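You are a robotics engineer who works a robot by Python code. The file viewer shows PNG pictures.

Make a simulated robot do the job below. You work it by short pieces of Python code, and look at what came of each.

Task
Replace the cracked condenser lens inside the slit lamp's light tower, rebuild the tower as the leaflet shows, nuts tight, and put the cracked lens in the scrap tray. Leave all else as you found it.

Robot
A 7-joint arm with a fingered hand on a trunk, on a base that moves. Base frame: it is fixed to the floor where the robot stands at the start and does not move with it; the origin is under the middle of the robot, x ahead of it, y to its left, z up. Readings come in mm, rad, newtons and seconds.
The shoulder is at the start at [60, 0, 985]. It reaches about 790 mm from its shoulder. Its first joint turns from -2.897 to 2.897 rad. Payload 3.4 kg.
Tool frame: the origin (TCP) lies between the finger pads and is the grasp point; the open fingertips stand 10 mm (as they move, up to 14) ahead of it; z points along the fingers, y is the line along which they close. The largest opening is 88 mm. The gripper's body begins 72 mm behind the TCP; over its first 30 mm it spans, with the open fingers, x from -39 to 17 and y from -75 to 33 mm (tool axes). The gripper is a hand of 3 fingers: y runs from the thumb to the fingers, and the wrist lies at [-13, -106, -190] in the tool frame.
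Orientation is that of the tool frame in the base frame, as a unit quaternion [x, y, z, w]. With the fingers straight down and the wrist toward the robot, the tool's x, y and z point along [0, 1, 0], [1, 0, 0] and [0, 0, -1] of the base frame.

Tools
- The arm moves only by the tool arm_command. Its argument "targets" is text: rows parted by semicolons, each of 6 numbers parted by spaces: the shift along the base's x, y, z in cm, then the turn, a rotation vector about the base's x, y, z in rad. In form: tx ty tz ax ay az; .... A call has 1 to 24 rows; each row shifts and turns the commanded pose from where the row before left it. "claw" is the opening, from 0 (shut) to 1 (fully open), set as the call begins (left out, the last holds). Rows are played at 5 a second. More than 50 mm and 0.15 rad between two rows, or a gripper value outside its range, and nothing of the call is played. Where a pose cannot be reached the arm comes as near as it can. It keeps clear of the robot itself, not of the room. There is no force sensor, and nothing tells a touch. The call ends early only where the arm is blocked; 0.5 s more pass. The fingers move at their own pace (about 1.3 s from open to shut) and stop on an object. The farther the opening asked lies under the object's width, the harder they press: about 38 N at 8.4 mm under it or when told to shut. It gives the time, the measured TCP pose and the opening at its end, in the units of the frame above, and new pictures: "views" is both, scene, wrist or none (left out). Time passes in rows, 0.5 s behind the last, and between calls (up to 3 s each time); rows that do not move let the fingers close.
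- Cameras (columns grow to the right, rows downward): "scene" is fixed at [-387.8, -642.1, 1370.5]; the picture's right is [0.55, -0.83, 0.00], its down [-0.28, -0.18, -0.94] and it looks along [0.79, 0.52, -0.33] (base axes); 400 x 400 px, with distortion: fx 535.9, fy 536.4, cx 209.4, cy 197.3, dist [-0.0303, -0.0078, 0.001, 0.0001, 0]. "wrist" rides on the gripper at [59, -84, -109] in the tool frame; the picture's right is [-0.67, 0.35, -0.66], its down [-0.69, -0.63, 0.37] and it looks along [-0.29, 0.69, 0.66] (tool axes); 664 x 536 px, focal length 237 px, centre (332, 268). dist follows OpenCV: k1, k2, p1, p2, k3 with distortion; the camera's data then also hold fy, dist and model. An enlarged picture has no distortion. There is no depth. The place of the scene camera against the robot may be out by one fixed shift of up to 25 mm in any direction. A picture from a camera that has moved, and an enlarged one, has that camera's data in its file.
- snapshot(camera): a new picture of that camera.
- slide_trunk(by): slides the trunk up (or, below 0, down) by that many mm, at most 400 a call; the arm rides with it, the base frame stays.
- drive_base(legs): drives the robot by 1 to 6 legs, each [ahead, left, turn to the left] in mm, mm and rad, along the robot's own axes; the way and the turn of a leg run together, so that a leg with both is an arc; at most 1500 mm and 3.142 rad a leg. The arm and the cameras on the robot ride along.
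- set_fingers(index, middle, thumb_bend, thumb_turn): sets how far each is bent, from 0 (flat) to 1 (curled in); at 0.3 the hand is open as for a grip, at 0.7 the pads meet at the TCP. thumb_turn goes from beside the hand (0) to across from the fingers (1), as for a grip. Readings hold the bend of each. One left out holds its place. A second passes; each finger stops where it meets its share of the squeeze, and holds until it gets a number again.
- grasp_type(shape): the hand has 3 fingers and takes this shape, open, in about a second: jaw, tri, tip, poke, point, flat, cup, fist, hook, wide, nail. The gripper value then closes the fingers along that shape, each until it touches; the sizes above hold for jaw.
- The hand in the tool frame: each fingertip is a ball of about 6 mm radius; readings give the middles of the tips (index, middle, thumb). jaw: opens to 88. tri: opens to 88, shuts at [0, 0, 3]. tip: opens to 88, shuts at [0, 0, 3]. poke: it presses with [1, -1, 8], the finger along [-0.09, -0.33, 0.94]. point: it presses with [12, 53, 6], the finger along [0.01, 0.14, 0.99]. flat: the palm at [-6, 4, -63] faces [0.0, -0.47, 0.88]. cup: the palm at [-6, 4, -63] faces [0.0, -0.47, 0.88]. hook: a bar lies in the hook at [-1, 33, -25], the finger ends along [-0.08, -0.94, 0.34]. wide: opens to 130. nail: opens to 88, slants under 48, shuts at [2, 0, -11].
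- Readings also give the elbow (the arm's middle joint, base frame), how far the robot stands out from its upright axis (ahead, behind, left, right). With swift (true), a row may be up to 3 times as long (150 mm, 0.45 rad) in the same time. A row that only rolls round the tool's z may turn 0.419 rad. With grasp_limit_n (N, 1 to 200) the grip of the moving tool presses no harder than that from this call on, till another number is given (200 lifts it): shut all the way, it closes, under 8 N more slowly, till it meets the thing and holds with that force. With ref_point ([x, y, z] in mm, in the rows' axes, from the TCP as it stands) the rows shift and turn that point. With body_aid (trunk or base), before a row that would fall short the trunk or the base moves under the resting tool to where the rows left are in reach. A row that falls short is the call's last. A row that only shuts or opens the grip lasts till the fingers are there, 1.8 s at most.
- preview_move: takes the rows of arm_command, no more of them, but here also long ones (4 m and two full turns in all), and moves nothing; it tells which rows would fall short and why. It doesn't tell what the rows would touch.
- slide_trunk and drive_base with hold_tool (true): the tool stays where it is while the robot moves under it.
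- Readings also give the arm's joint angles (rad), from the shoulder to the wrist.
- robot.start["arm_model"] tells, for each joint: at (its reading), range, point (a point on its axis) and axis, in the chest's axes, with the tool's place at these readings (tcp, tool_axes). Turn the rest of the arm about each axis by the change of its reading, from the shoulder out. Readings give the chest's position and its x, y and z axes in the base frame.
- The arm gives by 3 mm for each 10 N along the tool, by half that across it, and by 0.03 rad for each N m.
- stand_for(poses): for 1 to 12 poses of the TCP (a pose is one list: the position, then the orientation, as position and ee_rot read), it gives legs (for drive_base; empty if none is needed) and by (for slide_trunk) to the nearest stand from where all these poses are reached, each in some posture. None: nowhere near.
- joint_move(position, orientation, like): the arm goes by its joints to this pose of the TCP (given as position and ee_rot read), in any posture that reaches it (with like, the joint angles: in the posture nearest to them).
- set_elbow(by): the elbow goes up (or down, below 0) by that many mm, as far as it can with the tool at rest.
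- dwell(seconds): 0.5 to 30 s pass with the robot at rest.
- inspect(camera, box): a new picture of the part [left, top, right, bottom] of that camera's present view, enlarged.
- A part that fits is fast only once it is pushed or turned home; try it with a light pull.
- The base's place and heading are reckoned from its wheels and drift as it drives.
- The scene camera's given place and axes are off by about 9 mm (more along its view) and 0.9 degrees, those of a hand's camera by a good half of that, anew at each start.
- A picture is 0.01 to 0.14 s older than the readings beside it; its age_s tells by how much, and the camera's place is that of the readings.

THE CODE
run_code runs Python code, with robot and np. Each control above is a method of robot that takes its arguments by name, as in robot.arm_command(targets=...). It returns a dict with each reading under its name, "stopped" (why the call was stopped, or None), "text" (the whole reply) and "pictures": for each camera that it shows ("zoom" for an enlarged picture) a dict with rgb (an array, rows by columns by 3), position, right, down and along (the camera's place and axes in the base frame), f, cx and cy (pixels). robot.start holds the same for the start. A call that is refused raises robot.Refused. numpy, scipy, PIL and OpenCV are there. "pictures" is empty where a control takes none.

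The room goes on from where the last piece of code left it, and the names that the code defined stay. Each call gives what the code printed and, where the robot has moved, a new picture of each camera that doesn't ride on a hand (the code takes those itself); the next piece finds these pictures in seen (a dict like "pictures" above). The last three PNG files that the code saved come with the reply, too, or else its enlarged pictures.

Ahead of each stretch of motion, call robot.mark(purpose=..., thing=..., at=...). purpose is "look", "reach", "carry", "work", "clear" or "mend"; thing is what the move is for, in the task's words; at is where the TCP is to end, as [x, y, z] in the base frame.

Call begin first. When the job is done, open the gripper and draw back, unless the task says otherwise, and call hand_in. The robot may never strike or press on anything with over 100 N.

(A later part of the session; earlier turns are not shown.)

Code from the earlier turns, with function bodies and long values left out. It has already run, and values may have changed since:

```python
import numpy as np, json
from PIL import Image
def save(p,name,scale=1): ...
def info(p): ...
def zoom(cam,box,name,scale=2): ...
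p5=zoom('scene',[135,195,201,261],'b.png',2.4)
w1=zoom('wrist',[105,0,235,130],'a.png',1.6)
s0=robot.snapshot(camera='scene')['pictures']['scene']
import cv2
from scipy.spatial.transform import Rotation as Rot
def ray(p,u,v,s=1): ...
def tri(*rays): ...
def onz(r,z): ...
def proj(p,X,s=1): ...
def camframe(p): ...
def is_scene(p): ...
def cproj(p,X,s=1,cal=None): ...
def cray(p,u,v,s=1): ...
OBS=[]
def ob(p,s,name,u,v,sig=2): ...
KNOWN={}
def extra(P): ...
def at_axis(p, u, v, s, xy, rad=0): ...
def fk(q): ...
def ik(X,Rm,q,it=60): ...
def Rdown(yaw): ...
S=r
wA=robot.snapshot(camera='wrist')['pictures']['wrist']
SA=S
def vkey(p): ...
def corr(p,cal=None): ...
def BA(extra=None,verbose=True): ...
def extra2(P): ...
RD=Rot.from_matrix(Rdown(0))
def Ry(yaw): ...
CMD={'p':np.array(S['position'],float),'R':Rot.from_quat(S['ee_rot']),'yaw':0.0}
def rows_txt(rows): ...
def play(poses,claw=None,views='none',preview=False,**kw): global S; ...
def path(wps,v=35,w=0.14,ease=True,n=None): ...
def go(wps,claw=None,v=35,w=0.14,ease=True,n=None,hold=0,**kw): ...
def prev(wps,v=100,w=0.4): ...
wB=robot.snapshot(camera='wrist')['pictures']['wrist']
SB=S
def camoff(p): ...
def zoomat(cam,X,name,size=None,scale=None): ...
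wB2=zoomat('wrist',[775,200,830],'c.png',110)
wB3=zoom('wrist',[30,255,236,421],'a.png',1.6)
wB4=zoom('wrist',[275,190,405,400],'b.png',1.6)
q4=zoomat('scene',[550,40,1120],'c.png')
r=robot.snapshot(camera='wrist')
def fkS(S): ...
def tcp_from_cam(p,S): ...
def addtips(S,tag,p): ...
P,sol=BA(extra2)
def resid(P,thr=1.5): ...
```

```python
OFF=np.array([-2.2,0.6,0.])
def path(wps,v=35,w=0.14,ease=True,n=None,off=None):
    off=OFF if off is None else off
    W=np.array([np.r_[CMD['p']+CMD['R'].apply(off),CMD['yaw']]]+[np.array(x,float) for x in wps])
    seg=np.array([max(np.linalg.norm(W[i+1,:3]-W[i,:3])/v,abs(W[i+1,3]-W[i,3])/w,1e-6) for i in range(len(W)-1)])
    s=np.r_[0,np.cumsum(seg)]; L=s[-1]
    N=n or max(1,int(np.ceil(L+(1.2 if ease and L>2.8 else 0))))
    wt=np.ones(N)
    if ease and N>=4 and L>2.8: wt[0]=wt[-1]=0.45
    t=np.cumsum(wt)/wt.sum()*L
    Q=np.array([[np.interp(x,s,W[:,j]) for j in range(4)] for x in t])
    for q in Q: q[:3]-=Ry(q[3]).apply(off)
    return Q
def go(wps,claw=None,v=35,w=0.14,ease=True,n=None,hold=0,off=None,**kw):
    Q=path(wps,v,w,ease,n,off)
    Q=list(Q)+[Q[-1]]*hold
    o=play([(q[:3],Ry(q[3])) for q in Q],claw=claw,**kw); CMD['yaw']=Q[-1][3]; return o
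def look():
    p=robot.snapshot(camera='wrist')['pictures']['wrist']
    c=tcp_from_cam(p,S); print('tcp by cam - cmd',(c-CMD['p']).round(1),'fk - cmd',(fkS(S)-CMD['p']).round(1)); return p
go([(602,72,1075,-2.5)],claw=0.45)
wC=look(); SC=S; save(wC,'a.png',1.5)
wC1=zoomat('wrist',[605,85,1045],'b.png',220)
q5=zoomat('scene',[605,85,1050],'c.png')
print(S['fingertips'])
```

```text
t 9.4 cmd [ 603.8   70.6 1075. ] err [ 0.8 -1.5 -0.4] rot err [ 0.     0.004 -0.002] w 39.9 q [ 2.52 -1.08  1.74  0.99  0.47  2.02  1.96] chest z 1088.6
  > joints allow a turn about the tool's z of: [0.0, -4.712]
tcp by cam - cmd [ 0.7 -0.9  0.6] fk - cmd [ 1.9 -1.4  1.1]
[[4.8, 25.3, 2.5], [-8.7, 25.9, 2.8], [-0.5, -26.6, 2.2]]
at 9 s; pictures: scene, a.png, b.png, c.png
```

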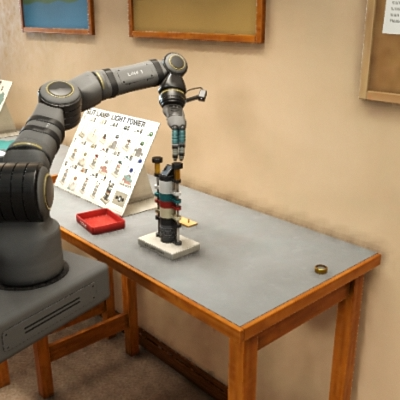

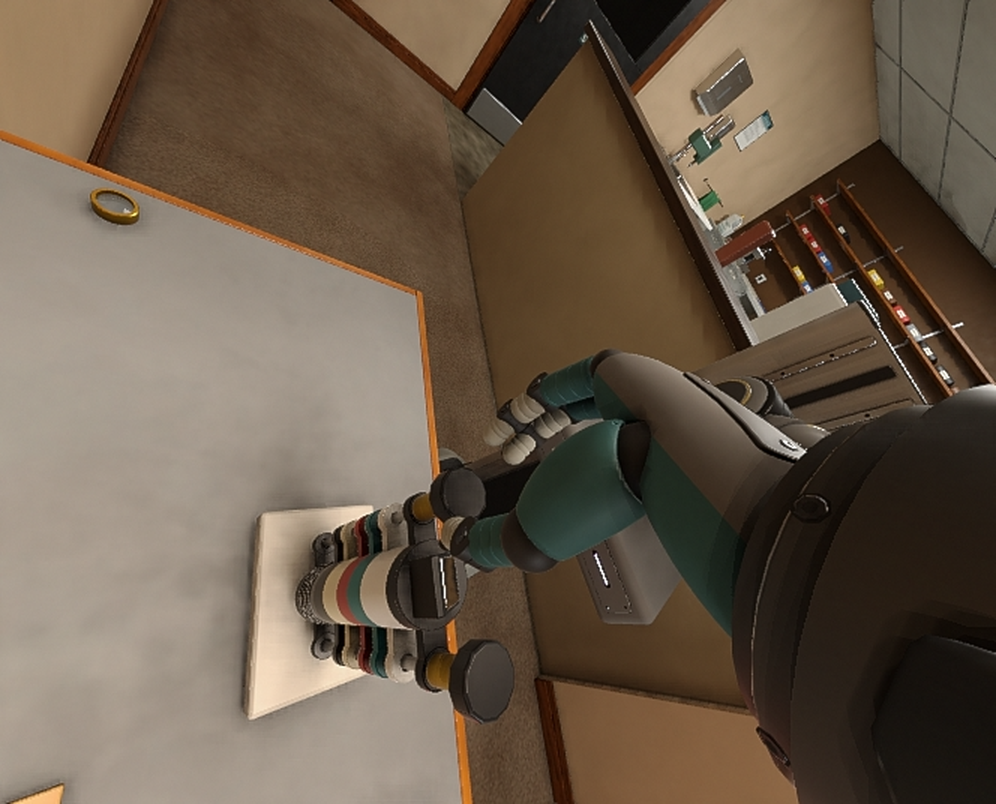

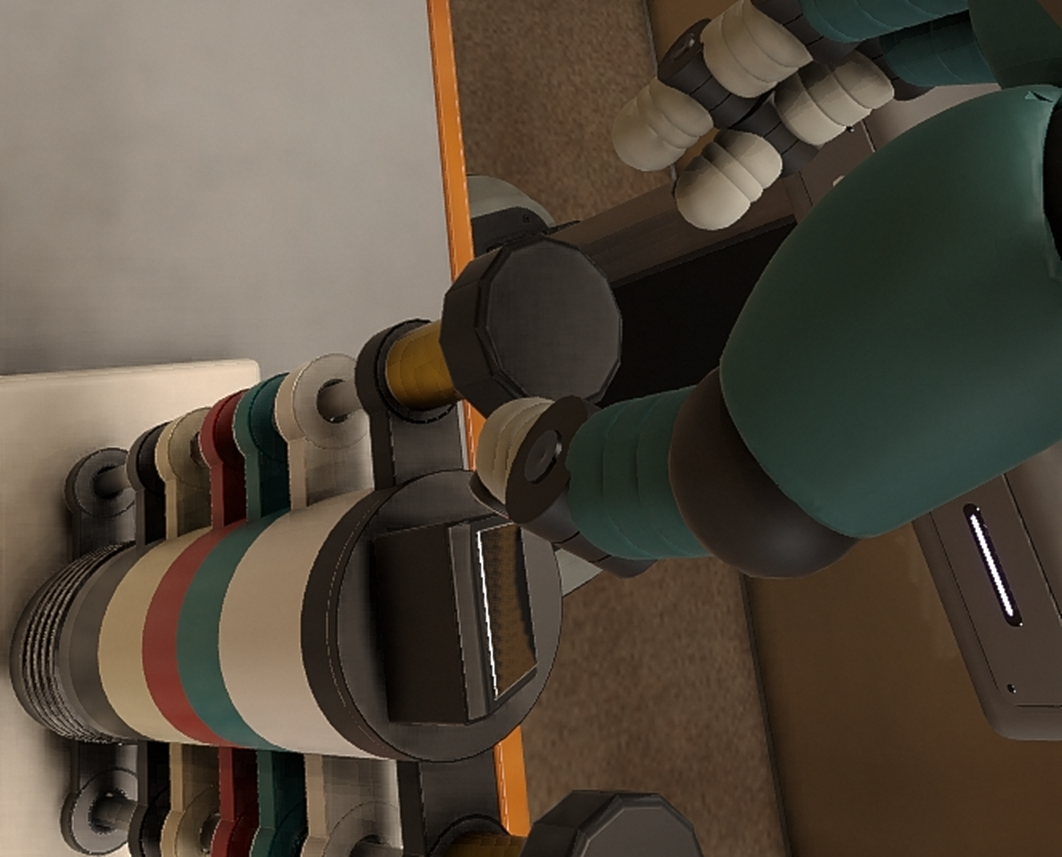

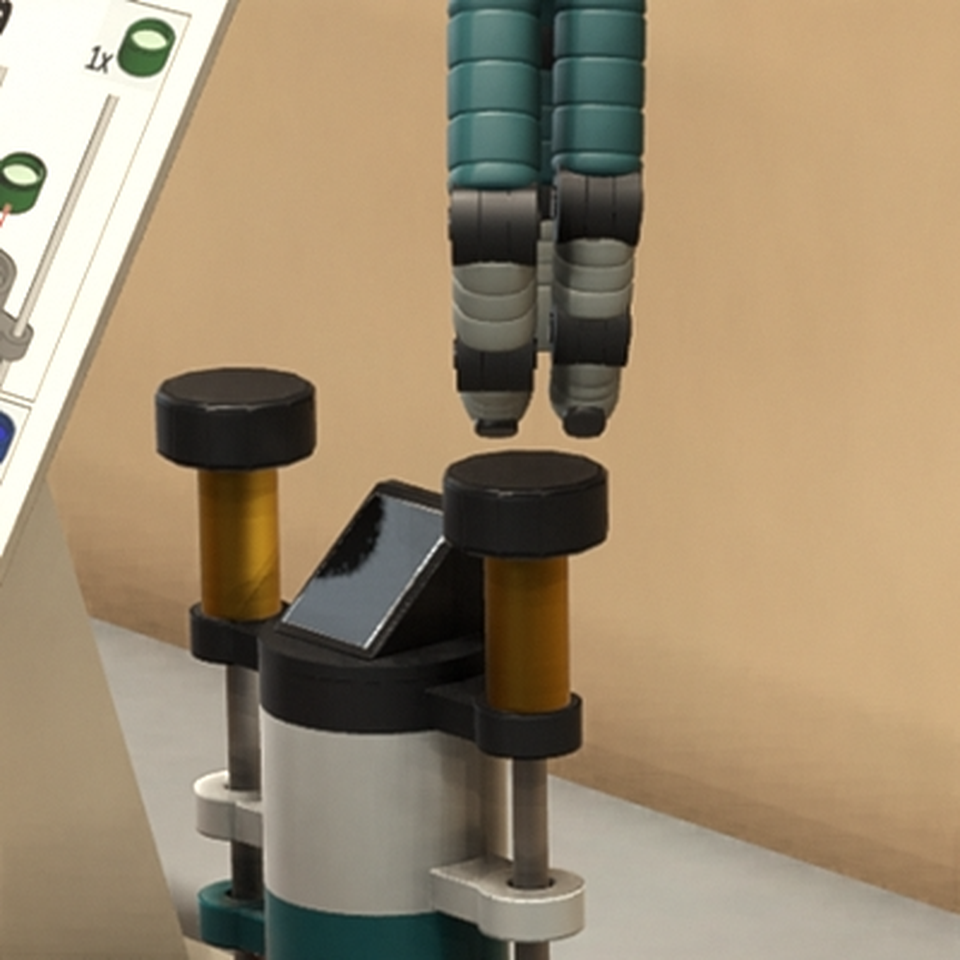

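```python
def rect(p,C,half=20,N=800,name=None,circles=(),gain=1.0,grid=5):
    C=np.array(C,float); t=(np.arange(N)+.5)/N*2*half-half
    # image up = +x, image left = +y
    XX=C[0]-t[:,None]+0*t[None,:]; YY=C[1]-t[None,:]+0*t[:,None]
    uv=cproj(p,np.stack([XX,YY,np.full_like(XX,C[2])],-1)).astype(np.float32)-0.5
    im=cv2.remap(p['rgb'],uv[...,0],uv[...,1],cv2.INTER_CUBIC)
    im=np.clip(255*(im/255.)**(1/gain),0,255).astype(np.uint8).copy()
    k=N/(2*half)
    if grid:
        for g in np.arange(-(half//grid)*grid,half+.1,grid):
            for h in np.arange(-(half//grid)*grid,half+.1,grid):
                cv2.drawMarker(im,(int(N/2+g*k),int(N/2+h*k)),(0,255,0),cv2.MARKER_CROSS,6 if (g or h) else 24,1)
    for c in circles:
        if np.isscalar(c): c=(C[0],C[1],c)
        for a in np.arange(0,2*np.pi,0.09):
            cv2.circle(im,(int(round(N/2-(c[1]-C[1])*k+c[2]*k*np.cos(a))),int(round(N/2-(c[0]-C[0])*k+c[2]*k*np.sin(a)))),1,(255,0,255),-1)
    if name: Image.fromarray(im).save(name)
    return im
wC2=zoom('wrist',[255,295,365,384],'x.png'); wC3=zoom('wrist',[265,408,375,497],'x.png'); wC4=zoom('wrist',[20,95,130,184],'b.png',1.6); wC5=zoom('wrist',[150,325,350,486],'c.png',1.6)
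ims=[rect(wC2,P['knobR'],17,510,gain=1.8,circles=[11.5,13]),rect(wC3,P['knobL'],17,510,gain=1.8,circles=[11.5,13]),rect(wB3,P['knobR'],17,510,gain=1.8,circles=[11.5,13]),rect(wB3,P['knobL'],17,510,gain=1.8,circles=[11.5,13])]
Image.fromarray(np.vstack([np.hstack(ims[:2]),np.hstack(ims[2:])])).save('a.png')
```

```text
at 9 s; pictures: b.png, c.png, a.png
```

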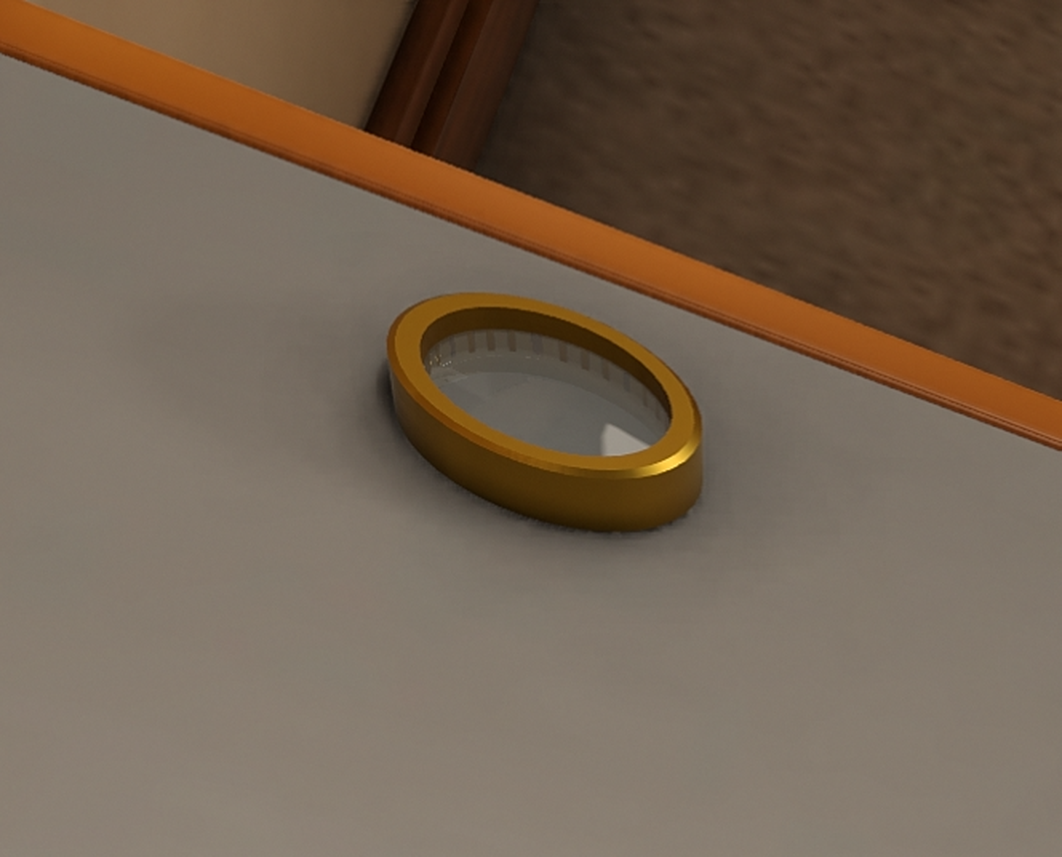

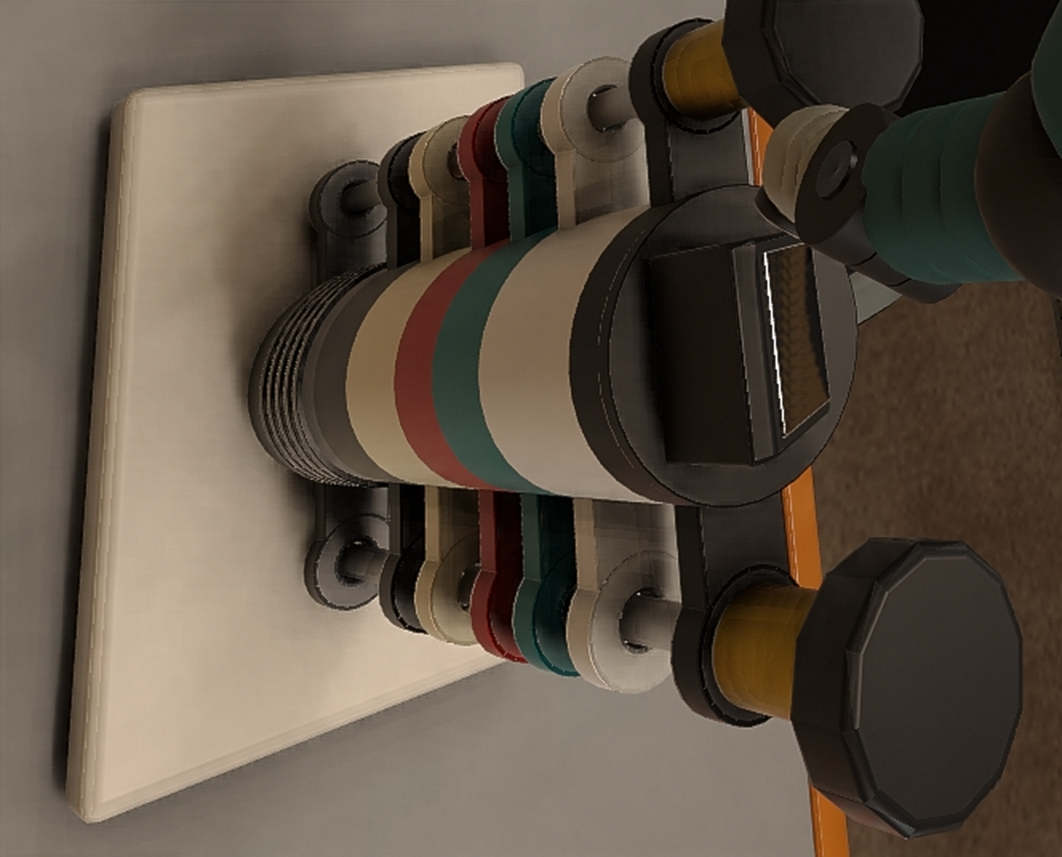

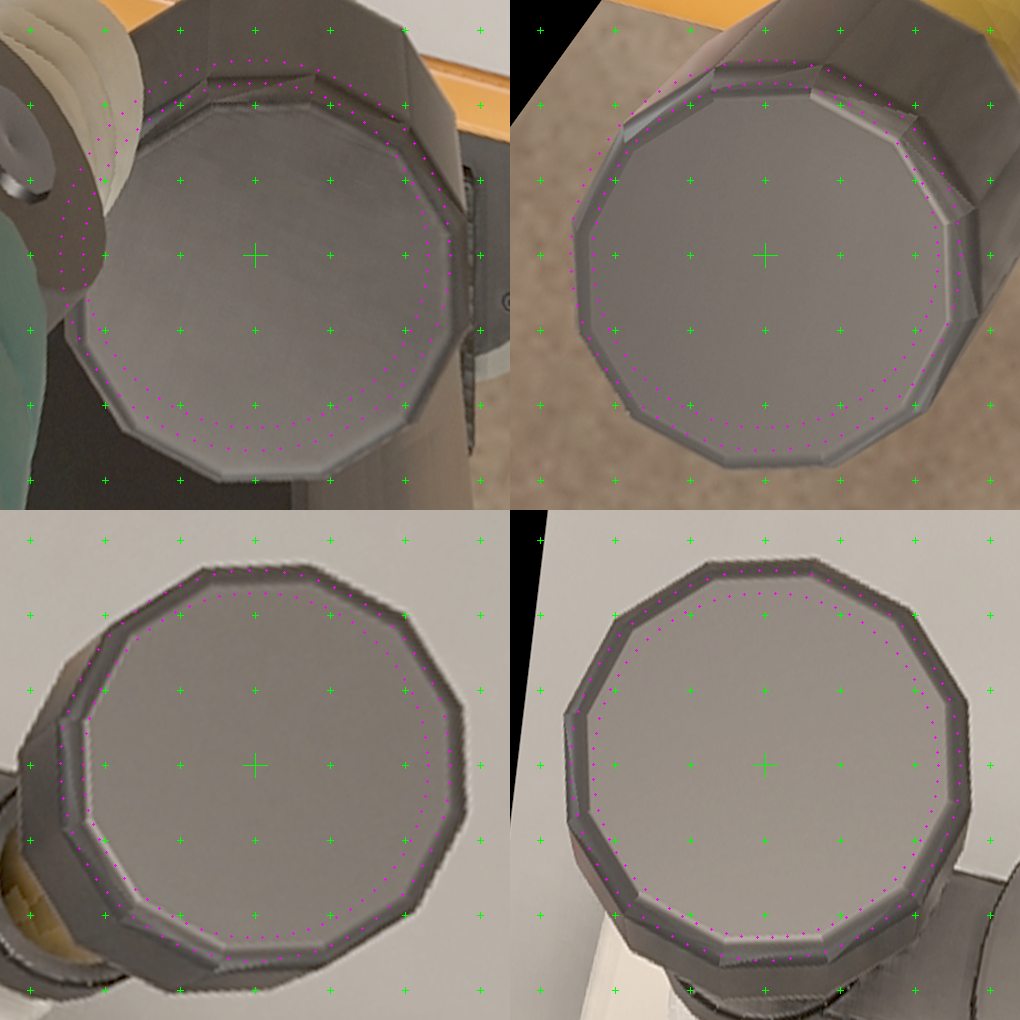

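```python
def obrect(p,name,X,sig_mm=0.2):
    u,v=cproj(p,X); o,M=corr(p); z=(np.array(X)-o)@M[2]
    OBS.append((p,u,v,name,sig_mm*p['f']/z))
OBS=[o for o in OBS if not(o[0] is wB3 and o[3] in('knobL','knobR'))]
kR,kL=P['knobR'].copy(),P['knobL'].copy()
obrect(wC2,'knobR',kR+[-2.0,-0.8,0]); obrect(wC3,'knobL',kL+[-1.4,-0.3,0]); obrect(wB3,'knobR',kR+[0,-0.95,0]); obrect(wB3,'knobL',kL+[0.5,-0.2,0])
ob(wC4,1.6,'lens top',546,382,4)
ob(wC5,1.6,'BR top',131,95,4); ob(wC5,1.6,'FR top',519,66,4); ob(wC5,1.6,'mirTL',783,437,2.5); ob(wC5,1.6,'mirFL',829,402,2.5)
ob(wC5,1.6,'R rod foot',357,199,4); ob(wC5,1.6,'L rod foot',354,564,4)
ob(wC,1.5,'tc0',417,295,1.5)
addtips(SC,'C',wC)
ob(wC1,1.6,'iC',648,133,8); ob(wC1,1.6,'mC',714,193,8)
ob(q5,2.4,'mC',586,393,7); ob(q5,2.4,'iC',495,393,7)
P,sol=BA(extra2); resid(P)
```

```text
cost 186.9 s [  6.6354  -3.01   -25.7598  -0.0152  -0.0183   0.    ] w [ 3.1255 -5.3628 -9.8841 -0.009  -0.0006 -0.0102] [0.5607 0.5927 0.8634 0.0018 0.0016 0.0017]
(np.float64(185.4), np.float64(-218.3), np.float64(1183.7)) [ 0.2139 -0.4057  0.9564  0.0006  0.     -0.0013]
(np.float64(305.1), np.float64(-105.0), np.float64(1288.7)) [ 0.1582 -0.2712 -0.2205 -0.0004  0.0004 -0.0008]
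(np.float64(554.5), np.float64(141.7), np.float64(1245.8)) [ 0.0569  0.0651 -0.0815 -0.0001 -0.0005  0.0001]
(np.float64(707.6), np.float64(72.5), np.float64(1184.1)) [-0.1572  0.1089  0.0246  0.0003  0.0001  0.0006]
BR top [639.6  32.2 842. ] [0.8 0.7 1.1]
FL top [581.2 184.8 841.5] [0.9 0.9 1.1]
FR top [550.3  53.1 841.7] [0.7 0.6 1. ]
L rod foot [618.8 145.9 850.7] [0.7 0.7 1. ]
R rod at teal [601.3  71.4 962.5] [0.7 0.7 0.9]
R rod foot [601.3  71.4 850.7] [0.6 0.5 1. ]
knobL [ 618.7  145.7 1053.6] [0.6 0.6 0.5]
knobR [ 601.2   71.7 1053.6] [0.5 0.4 0.5]
lens top [ 696.1 -271.   833.3] [0.8 0.7 1.1]
mirFL [ 600.3  122.2 1020.1] [0.6 0.5 0.6]
mirFR [ 595.1  100.8 1020.2] [0.6 0.5 0.6]
mirTL [ 620.6  117.3 1038.8] [0.6 0.5 0.6]
peg top [773.1 159.6 840.3] [1.2 0.8 1.5]
plate corner [785.1 136.6 826.9] [1.2 0.8 1.5]
tc0 [ 389.3 -227.7  821.5] [1.  0.9 1.4]
tc1 [ 876.1 -353.2  821.6] [2.  1.4 1.5]
mirTL scene [-2. -0.]
mC scene [-13.    0.1]
iC scene [12.  -0.4]
at 9 s; pictures: none, as the robot has not moved
```

```python
OBS=[o for o in OBS if not(o[0] is q5)]
ob(q5,2.4,'iC',586,393,7); ob(q5,2.4,'mC',495,393,7)
P,sol=BA(extra2); resid(P)
for p,u,v,n,sg in OBS:
    if n in KNOWN:
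        o,M=corr(p); z=(KNOWN[n]-o)@M[2]; print(n,'scene' if is_scene(p) else 'wrist',((np.array([u,v])-cproj(p,KNOWN[n]))*z/p['f']).round(1))
```

```text
cost 30.9 s [  6.7875  -2.8682 -24.8403  -0.0154  -0.0182   0.0001] w [ 3.1223 -5.3468 -9.7842 -0.0091 -0.0006 -0.0103] [0.5605 0.5925 0.8628 0.0018 0.0016 0.0017]
(np.float64(185.4), np.float64(-218.3), np.float64(1183.7)) [ 0.1894 -0.3864  0.9921  0.0004 -0.     -0.0013]
(np.float64(305.1), np.float64(-105.0), np.float64(1288.7)) [ 0.1408 -0.2715 -0.2057 -0.0004  0.0004 -0.0008]
(np.float64(554.5), np.float64(141.7), np.float64(1245.8)) [ 0.0601  0.0813 -0.0867 -0.0001 -0.0005  0.0002]
(np.float64(707.6), np.float64(72.5), np.float64(1184.1)) [-0.1416  0.0922  0.0151  0.0003  0.0001  0.0006]
BR top [639.5  32.2 842.2] [0.8 0.7 1.1]
FL top [581.1 184.6 841.8] [0.9 0.9 1.1]
FR top [550.3  53.  841.9] [0.7 0.6 1. ]
L rod foot [618.7 145.8 851. ] [0.7 0.7 1. ]
R rod at teal [601.2  71.4 962.6] [0.7 0.7 0.9]
R rod foot [601.3  71.3 850.9] [0.6 0.5 1. ]
knobL [ 618.6  145.6 1053.6] [0.6 0.6 0.5]
knobR [ 601.2   71.7 1053.6] [0.5 0.4 0.5]
lens top [ 696.  -270.8  833.5] [0.8 0.7 1.1]
mirFL [ 600.3  122.1 1020.2] [0.6 0.5 0.6]
mirFR [ 595.1  100.7 1020.3] [0.6 0.5 0.6]
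mirTL [ 620.5  117.2 1038.8] [0.6 0.5 0.6]
peg top [772.9 159.5 840.6] [1.2 0.8 1.5]
plate corner [784.9 136.5 827.2] [1.2 0.8 1.5]
tc0 [ 389.4 -227.6  821.8] [1.  0.9 1.4]
tc1 [ 875.9 -353.   821.9] [2.  1.4 1.5]
mirTL scene [-2. -0.]
i0 scene [ 0.2 -0.7]
i0 wrist [ 1.  -0.2]
m0 scene [ 0.2 -0.5]
m0 wrist [ 0.6 -0.6]
t0 scene [ 0.4 -0.1]
t0 wrist [-0.3  0.1]
iA scene [-0.8 -0.5]
mA scene [-0.4  0.1]
tA scene [-0.2  0.4]
mA wrist [ 0.6 -0. ]
iA wrist [0.7 0.1]
iB wrist [0.1 1. ]
mB wrist [-0.   0.3]
tB scene [0.8 1. ]
mB scene [-1.1  0.5]
iC wrist [-1.  -0.4]
mC wrist [0.1 0.5]
iC scene [1.1 0.4]
mC scene [ 0.  -0.2]
at 9 s; pictures: none, as the robot has not moved
```

```python
CMD['p']=CMD['p']+np.array([0.9,-1.0,0.8])
NR=np.array([601.2,71.6]); NL=np.array([618.6,145.6])
robot.mark(purpose='reach',thing='right nut',at=[*NR,1051])
go([(*NR,1051.2,-2.4)],v=12)
go([(*NR,1051.2,-2.4)],claw=0.0,n=1)
print(S['fingertips'],S['bend'])
wD=look(); 
wD1=zoomat('wrist',[*NR,1053.6],'a.png',130)
q6=zoomat('scene',[605,85,1050],'b.png')
rect(wD1,[*NR,1053.6],25,800,'c.png',gain=1.8,circles=[12.3]);
```

```text
t 10.4 cmd [ 603.1   70.4 1051.2] err [-0.6 -1.3  0.2] rot err [ 0.001 -0.003  0.002] w 39.9 q [ 2.42 -1.08  1.74  1.15  0.45  1.87  1.89] chest z 1088.6
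  > joints allow a turn about the tool's z of: [0.175, -4.887]
t 12.2 cmd [ 603.1   70.4 1051.2] err [-0.3 -1.8  1.1] rot err [ 0.001 -0.003 -0.001] w 16.8 q [ 2.42 -1.08  1.74  1.14  0.45  1.87  1.89] chest z 1088.6
  > joints allow a turn about the tool's z of: [0.175, -4.887]
[[6.8, 15.3, 3.4], [-8.4, 15.7, 3.2], [2.1, -15.8, 2.1]] [0.62, 0.61, 0.6, 1.0]
tcp by cam - cmd [-1.  -1.5  0.3] fk - cmd [ 0.4 -1.1  1. ]
at 12 s; pictures: scene, a.png, b.png, c.png
```

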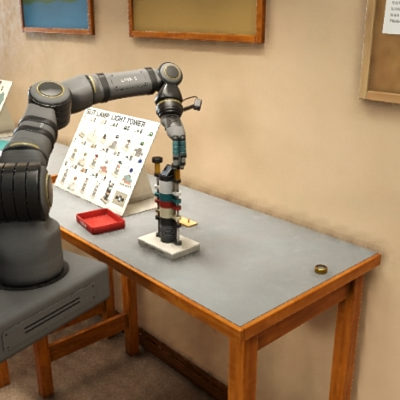

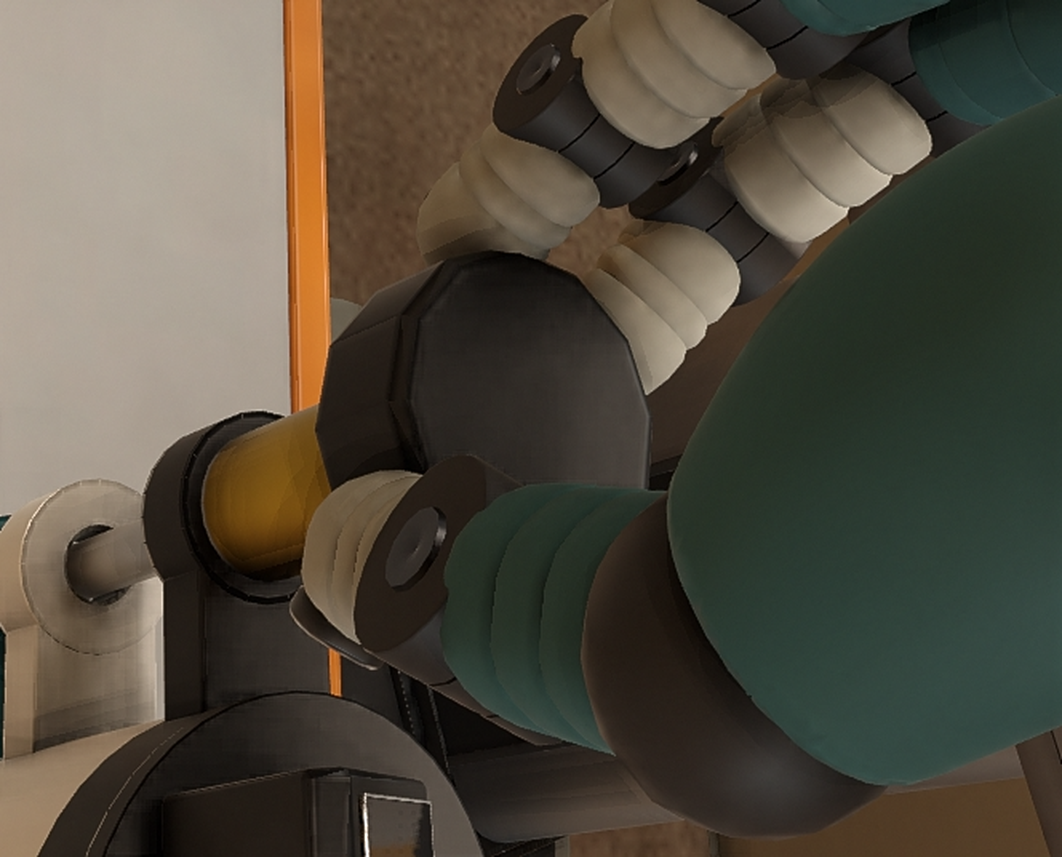

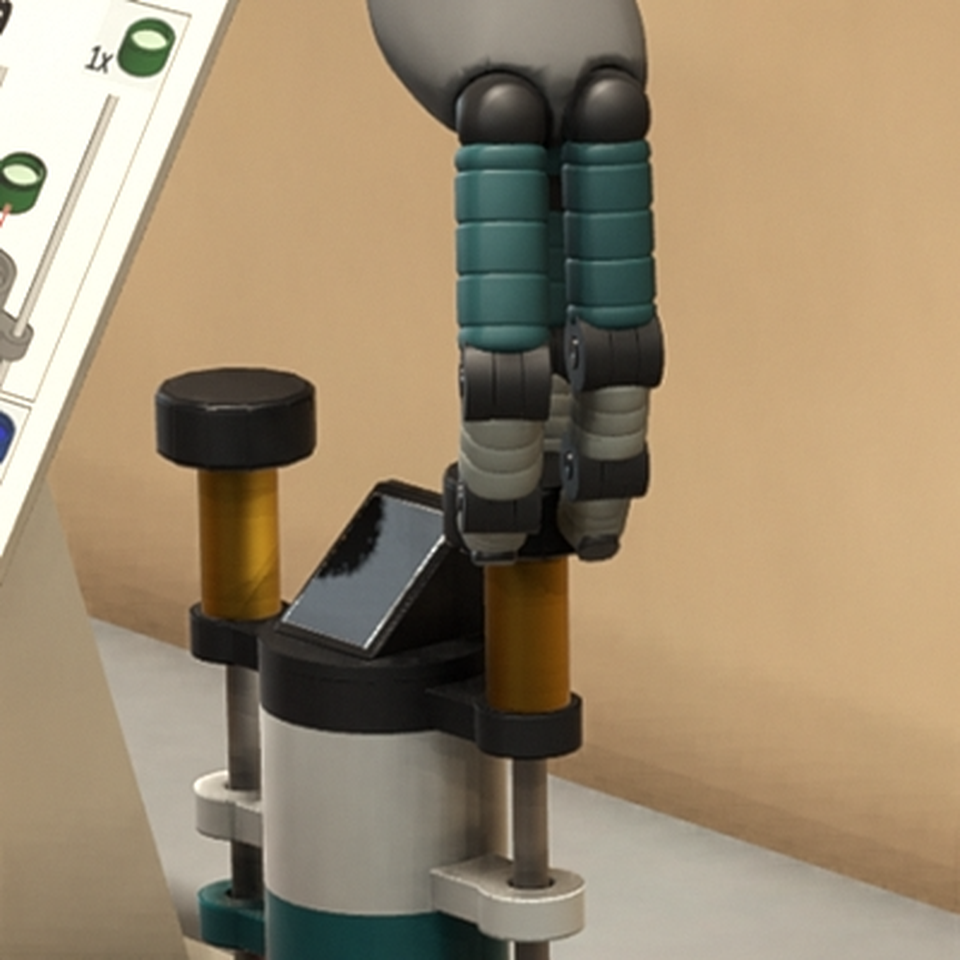

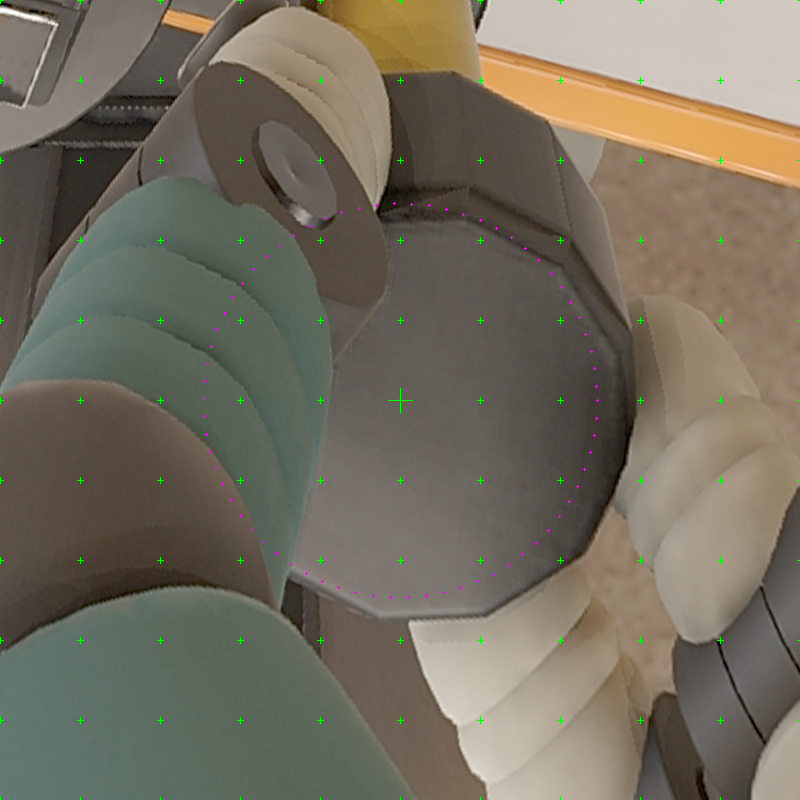

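```python
robot.mark(purpose='work',thing='unscrew right nut',at=[*NR,1053])
go([(*NR,1051.7,-0.4)])
print(S['fingertips'])
wE=look()
wE1=zoomat('wrist',[*NR,1053.6],'a.png',130)
q7=zoomat('scene',[605,85,1050],'b.png')
```

```text
t 16.0 cmd [ 601.5   73.9 1051.7] err [ 0.3 -0.5 -0.4] rot err [-0.005 -0.003  0.004] w 16.1 q [ 1.52 -0.17  1.4   2.06 -0.06  0.49  0.38] chest z 1089.6
  > joints allow a turn about the tool's z of: [2.269, -2.793]
[[6.7, 14.1, 2.6], [-8.4, 15.7, 3.2], [4.2, -15.1, 2.3]]
tcp by cam - cmd [-1.1  0.4  0.2] fk - cmd [ 0.7 -0.1  0.7]
at 16 s; pictures: scene, a.png, b.png
```

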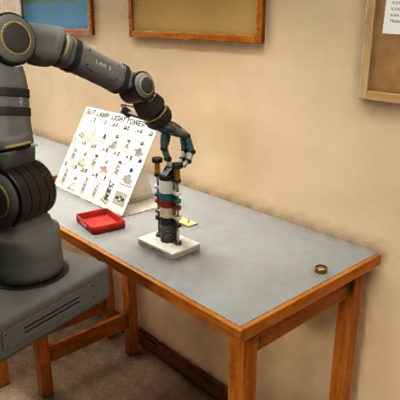

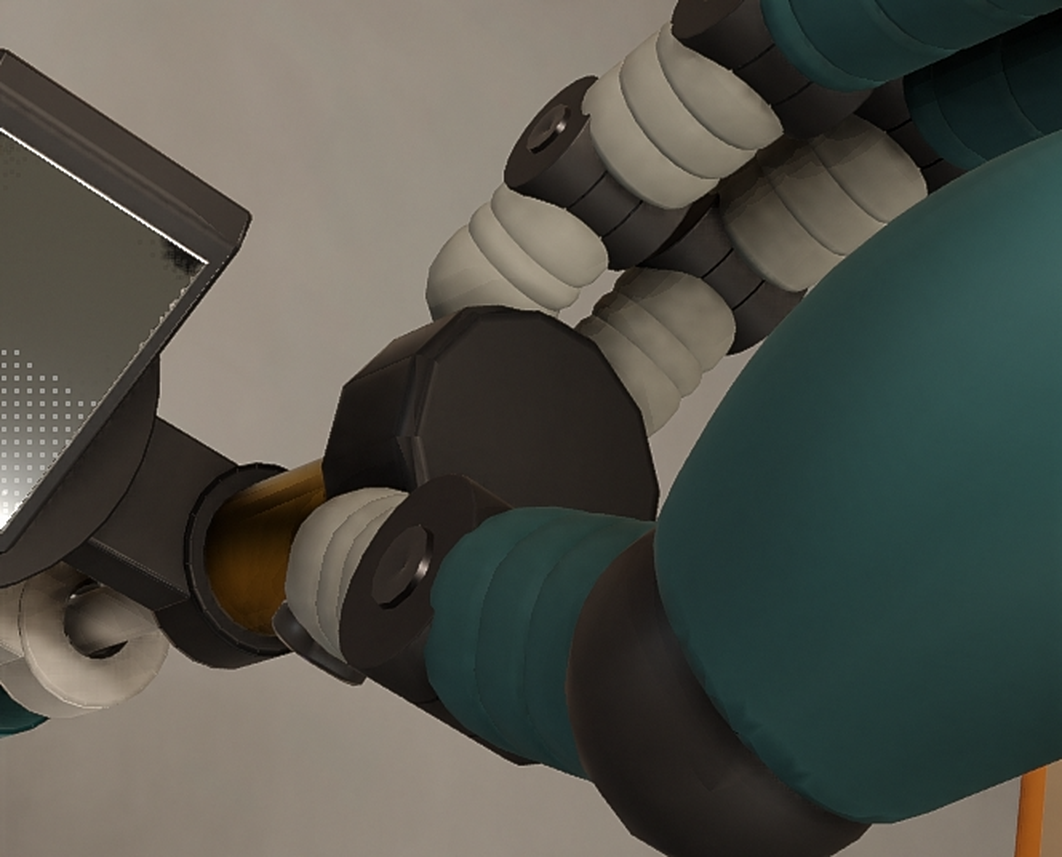

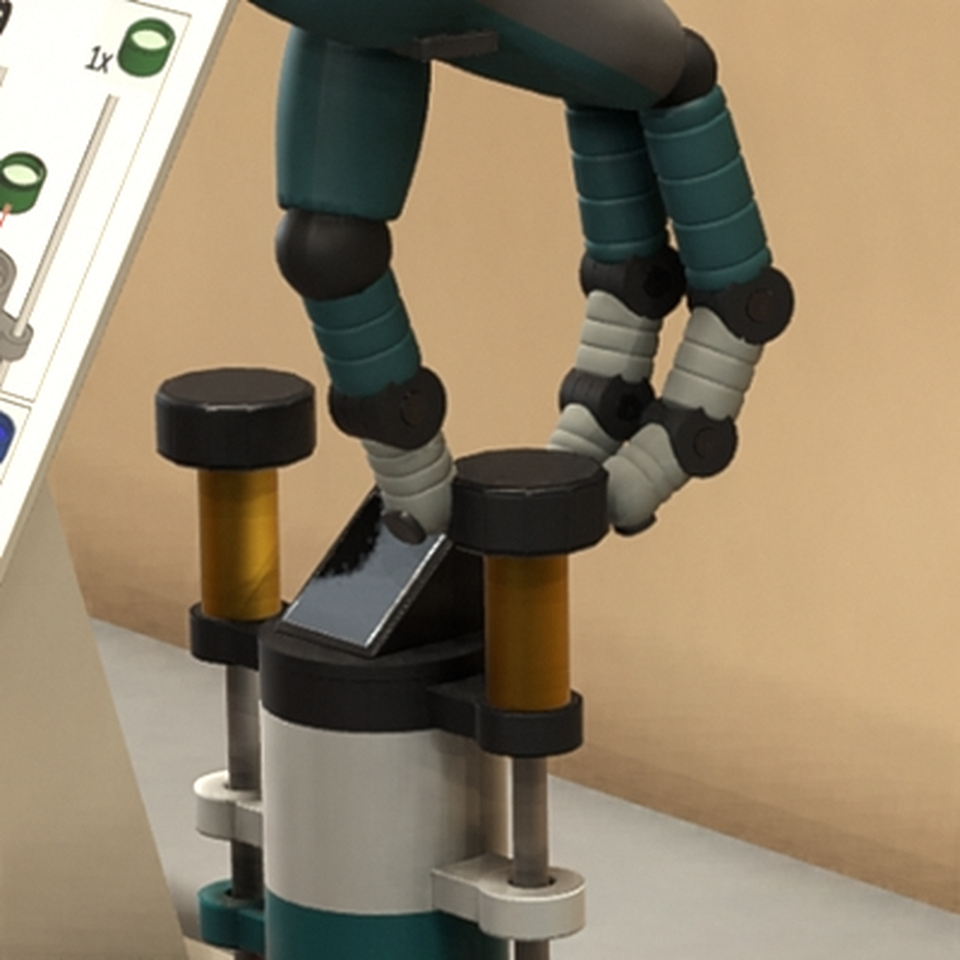

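```python
Ms=[Rot.from_quat(s_['ee_rot']).inv().apply(camframe(w_)[1]) for s_,w_ in ((robot.start,w1),(SA,wA),(SB,wB),(SC,wC),(S,wE))]
U,_,Vt=np.linalg.svd(np.mean(Ms,0)); MT=U@Vt
def repose(p,pos=None,R=None):
    pos=CMD['p'] if pos is None else pos; R=CMD['R'] if R is None else R
    q=dict(p); q['position']=pos+R.apply([59,-84,-109]); q['right'],q['down'],q['along']=R.apply(MT); return q
def toolrect(p,C=(0,0,0),half=25,N=500,**kw):
    # view in a frame where the tool is at the origin with yaw 0: up = tool y, left = tool x ; C = (tool x, tool y, height over TCP)
    return rect(repose(p,np.zeros(3),RD),[C[1],C[0],C[2]],half,N,**kw)
def shift(pa,pb,box,s=2.4):
    # shift of patch box (in enlarged px of pa) in pb, both zooms of the scene camera; returns mm right, mm up at range 1230
    l,t,r,b=[int(x/s) for x in box]; A=pa['rgb'].astype(np.float32); B=pb['rgb'].astype(np.float32)
    k=4; A=cv2.resize(A[t:b,l:r],None,fx=k,fy=k,interpolation=cv2.INTER_CUBIC); B=cv2.resize(B,None,fx=k,fy=k,interpolation=cv2.INTER_CUBIC)
    m=cv2.matchTemplate(B,A,cv2.TM_CCOEFF_NORMED); _,mx,_,loc=cv2.minMaxLoc(m)
    du=(loc[0]/k-pb['cx'])-(l-pa['cx']); dv=(loc[1]/k-pb['cy'])-(t-pa['cy'])
    return round(du*1230/pa['f'],2),round(-dv*1230/pa['f']/0.96,2),round(mx,2)
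print('knob bottom',shift(q5,q7,(470,535,590,600)),'ear',shift(q5,q7,(470,690,600,780)),'white ear',shift(q5,q7,(470,850,600,950)),'left knob',shift(q5,q7,(150,360,320,500)))
Image.fromarray(np.hstack([toolrect(wD1,(0,0,2.4),gain=2),toolrect(wE1,(0,0,2.2),gain=2)])).save('a.png')
```

```text
knob bottom (0.0, 0.3, 1.0) ear (0.09, 0.3, 0.99) white ear (0.0, 0.3, 0.99) left knob (0.0, -0.0, 1.0)
at 16 s; pictures: a.png
```

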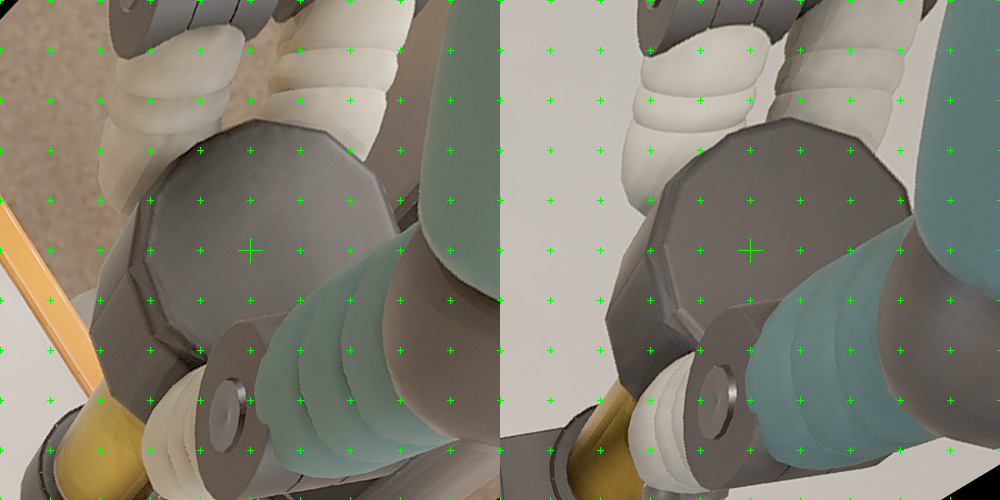

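```python
go([(*NR,1052.8,2.3)])
print(S['fingertips'])
wF=look(); save(wF,'c.png',1.5)
wF1=zoomat('wrist',[*NR,1053.6],'x.png',130)
q8=zoomat('scene',[605,85,1050],'b.png')
def status(q):
    print('R knob bottom',shift(q5,q,(490,540,570,600)),'R ear',shift(q5,q,(470,720,600,780)),'white ear',shift(q5,q,(470,850,600,950)),'L knob bottom',shift(q5,q,(200,450,280,500)),'L white ear',shift(q5,q,(185,760,262,850)))
status(q8)
Image.fromarray(np.hstack([toolrect(wE1,(0,0,2.2),gain=2),toolrect(wF1,(0,0,1.6),gain=2)])).save('a.png')
```

```text
t 20.6 cmd [ 600.    69.7 1052.8] err [ 0.1 -4.1 -0.4] rot err [-0.001  0.004 -0.001] w 16.0 q [ 0.67  0.94  0.97  0.96 -0.2   1.92 -2.14] chest z 1087.9
  > joints allow a turn about the tool's z of: [2.443, -0.175]
[[4.7, 10.7, 2.1], [-8.4, 16.7, 2.8], [-0.6, -14.6, 1.7]]
tcp by cam - cmd [ 1.  -3.4 -1.1] fk - cmd [ 0.5 -3.8 -0.1]
R knob bottom (2.94, 2.07, 0.97) R ear (3.22, 2.07, 0.97) white ear (3.03, 1.68, 0.94) L knob bottom (0.76, 0.3, 0.99) L white ear (0.95, 0.1, 0.98)
at 21 s; pictures: scene, x.png, b.png, a.png
```

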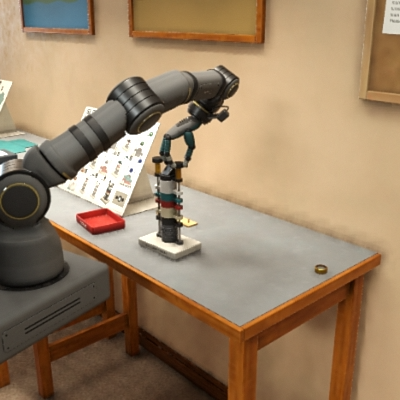

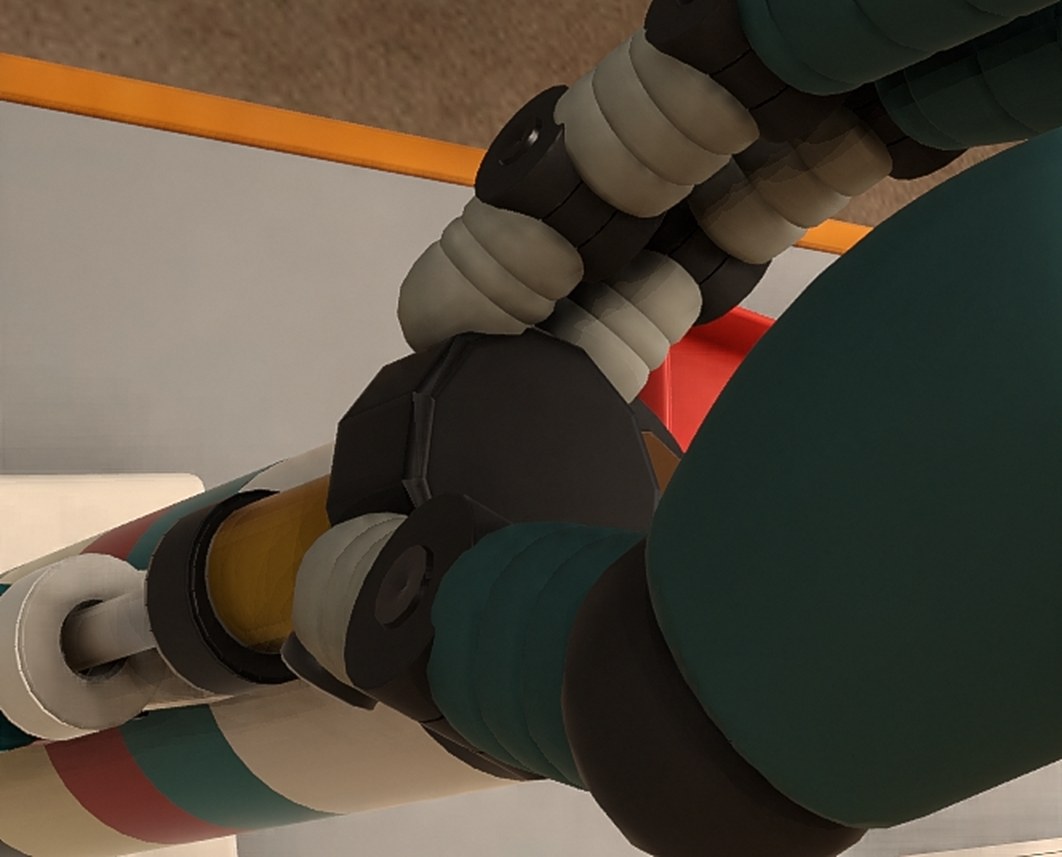

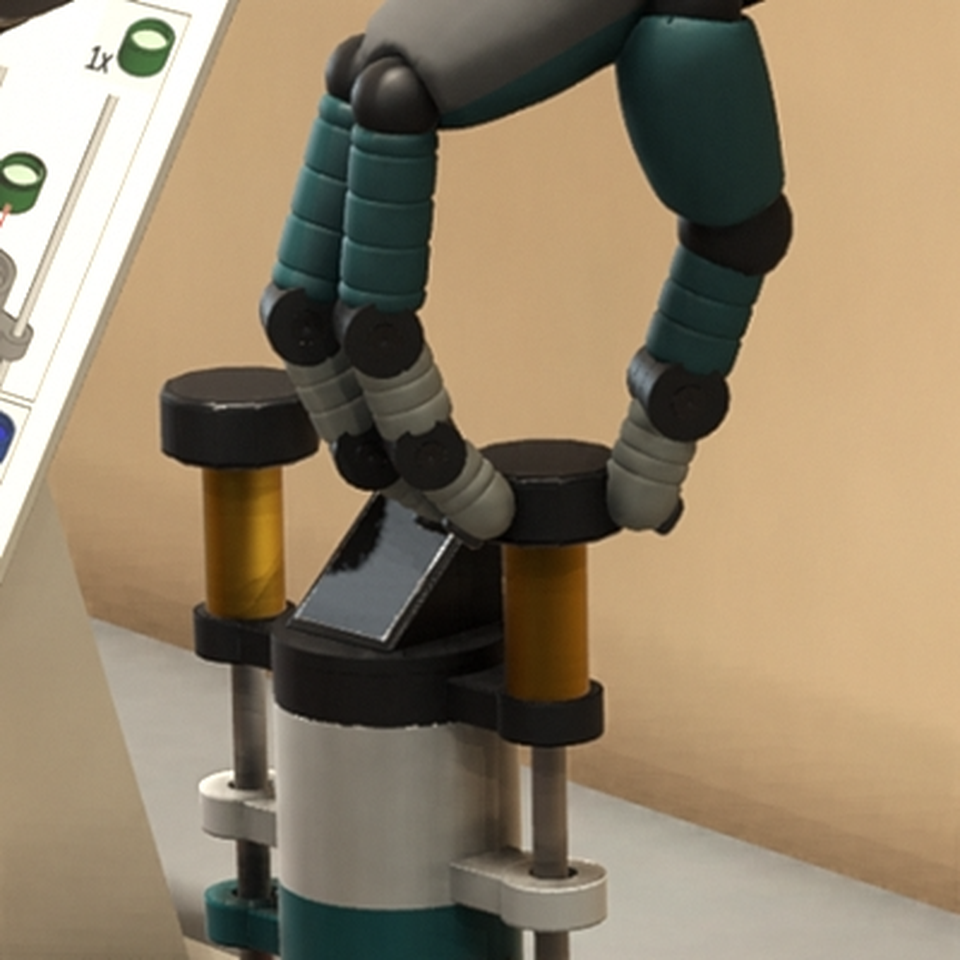

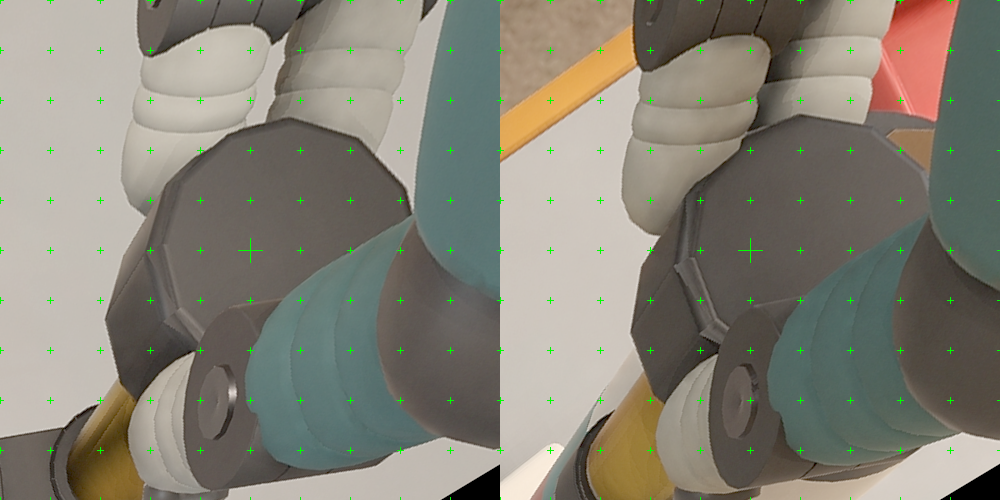

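```python
p5b=zoom('scene',[135,195,201,261],'a.png',2.4)
for n,b in {'FL':(30,590,120,740),'FR':(480,820,600,958),'BR':(880,660,958,810),'R foot':(570,640,690,745),'L foot':(295,530,360,615),'peg':(740,330,820,420)}.items(): print(n,shift(p5,p5b,b))
wF2=zoomat('wrist',[610,108,900],'b.png',260)
print(S['text'])
```

```text
FL (1.52, -0.69, 0.99)
FR (4.93, 1.09, 0.99)
BR (0.38, 2.57, 0.89)
R foot (3.41, 0.99, 0.97)
L foot (1.42, -0.0, 0.99)
peg (0.0, -0.0, 0.99)
time_s: 20.6
position: [600.1, 65.6, 1052.4]
ee_rot: [-0.356, 0.934, 0.0, -0.002]
gripper_width: 16.0
shape: jaw
bend: [0.67, 0.61, 0.6, 1.0]
fingertips: [[4.7, 10.7, 2.1], [-8.4, 16.7, 2.8], [-0.6, -14.6, 1.7]]
joint angles: [0.672, 0.935, 0.967, 0.96, -0.195, 1.923, -2.142]
elbow: [367.0, -1.9, 1228.0]
joints allow a turn about the tool's z of: [2.443, -0.175]
trunk travel left (down, up): [-562.0, 28.0]
robot x, y, heading: [119.1, 109.7, -0.002]
stands out: [610.0, 252.0, 258.0, 258.0]
chest position: [117.8, 112.6, 1087.9]
chest axes: [[1.0, 0.0004, 0.0006], [-0.0004, 1.0, 0.0007], [-0.0006, -0.0007, 1.0]]
at 21 s; pictures: a.png, b.png
```

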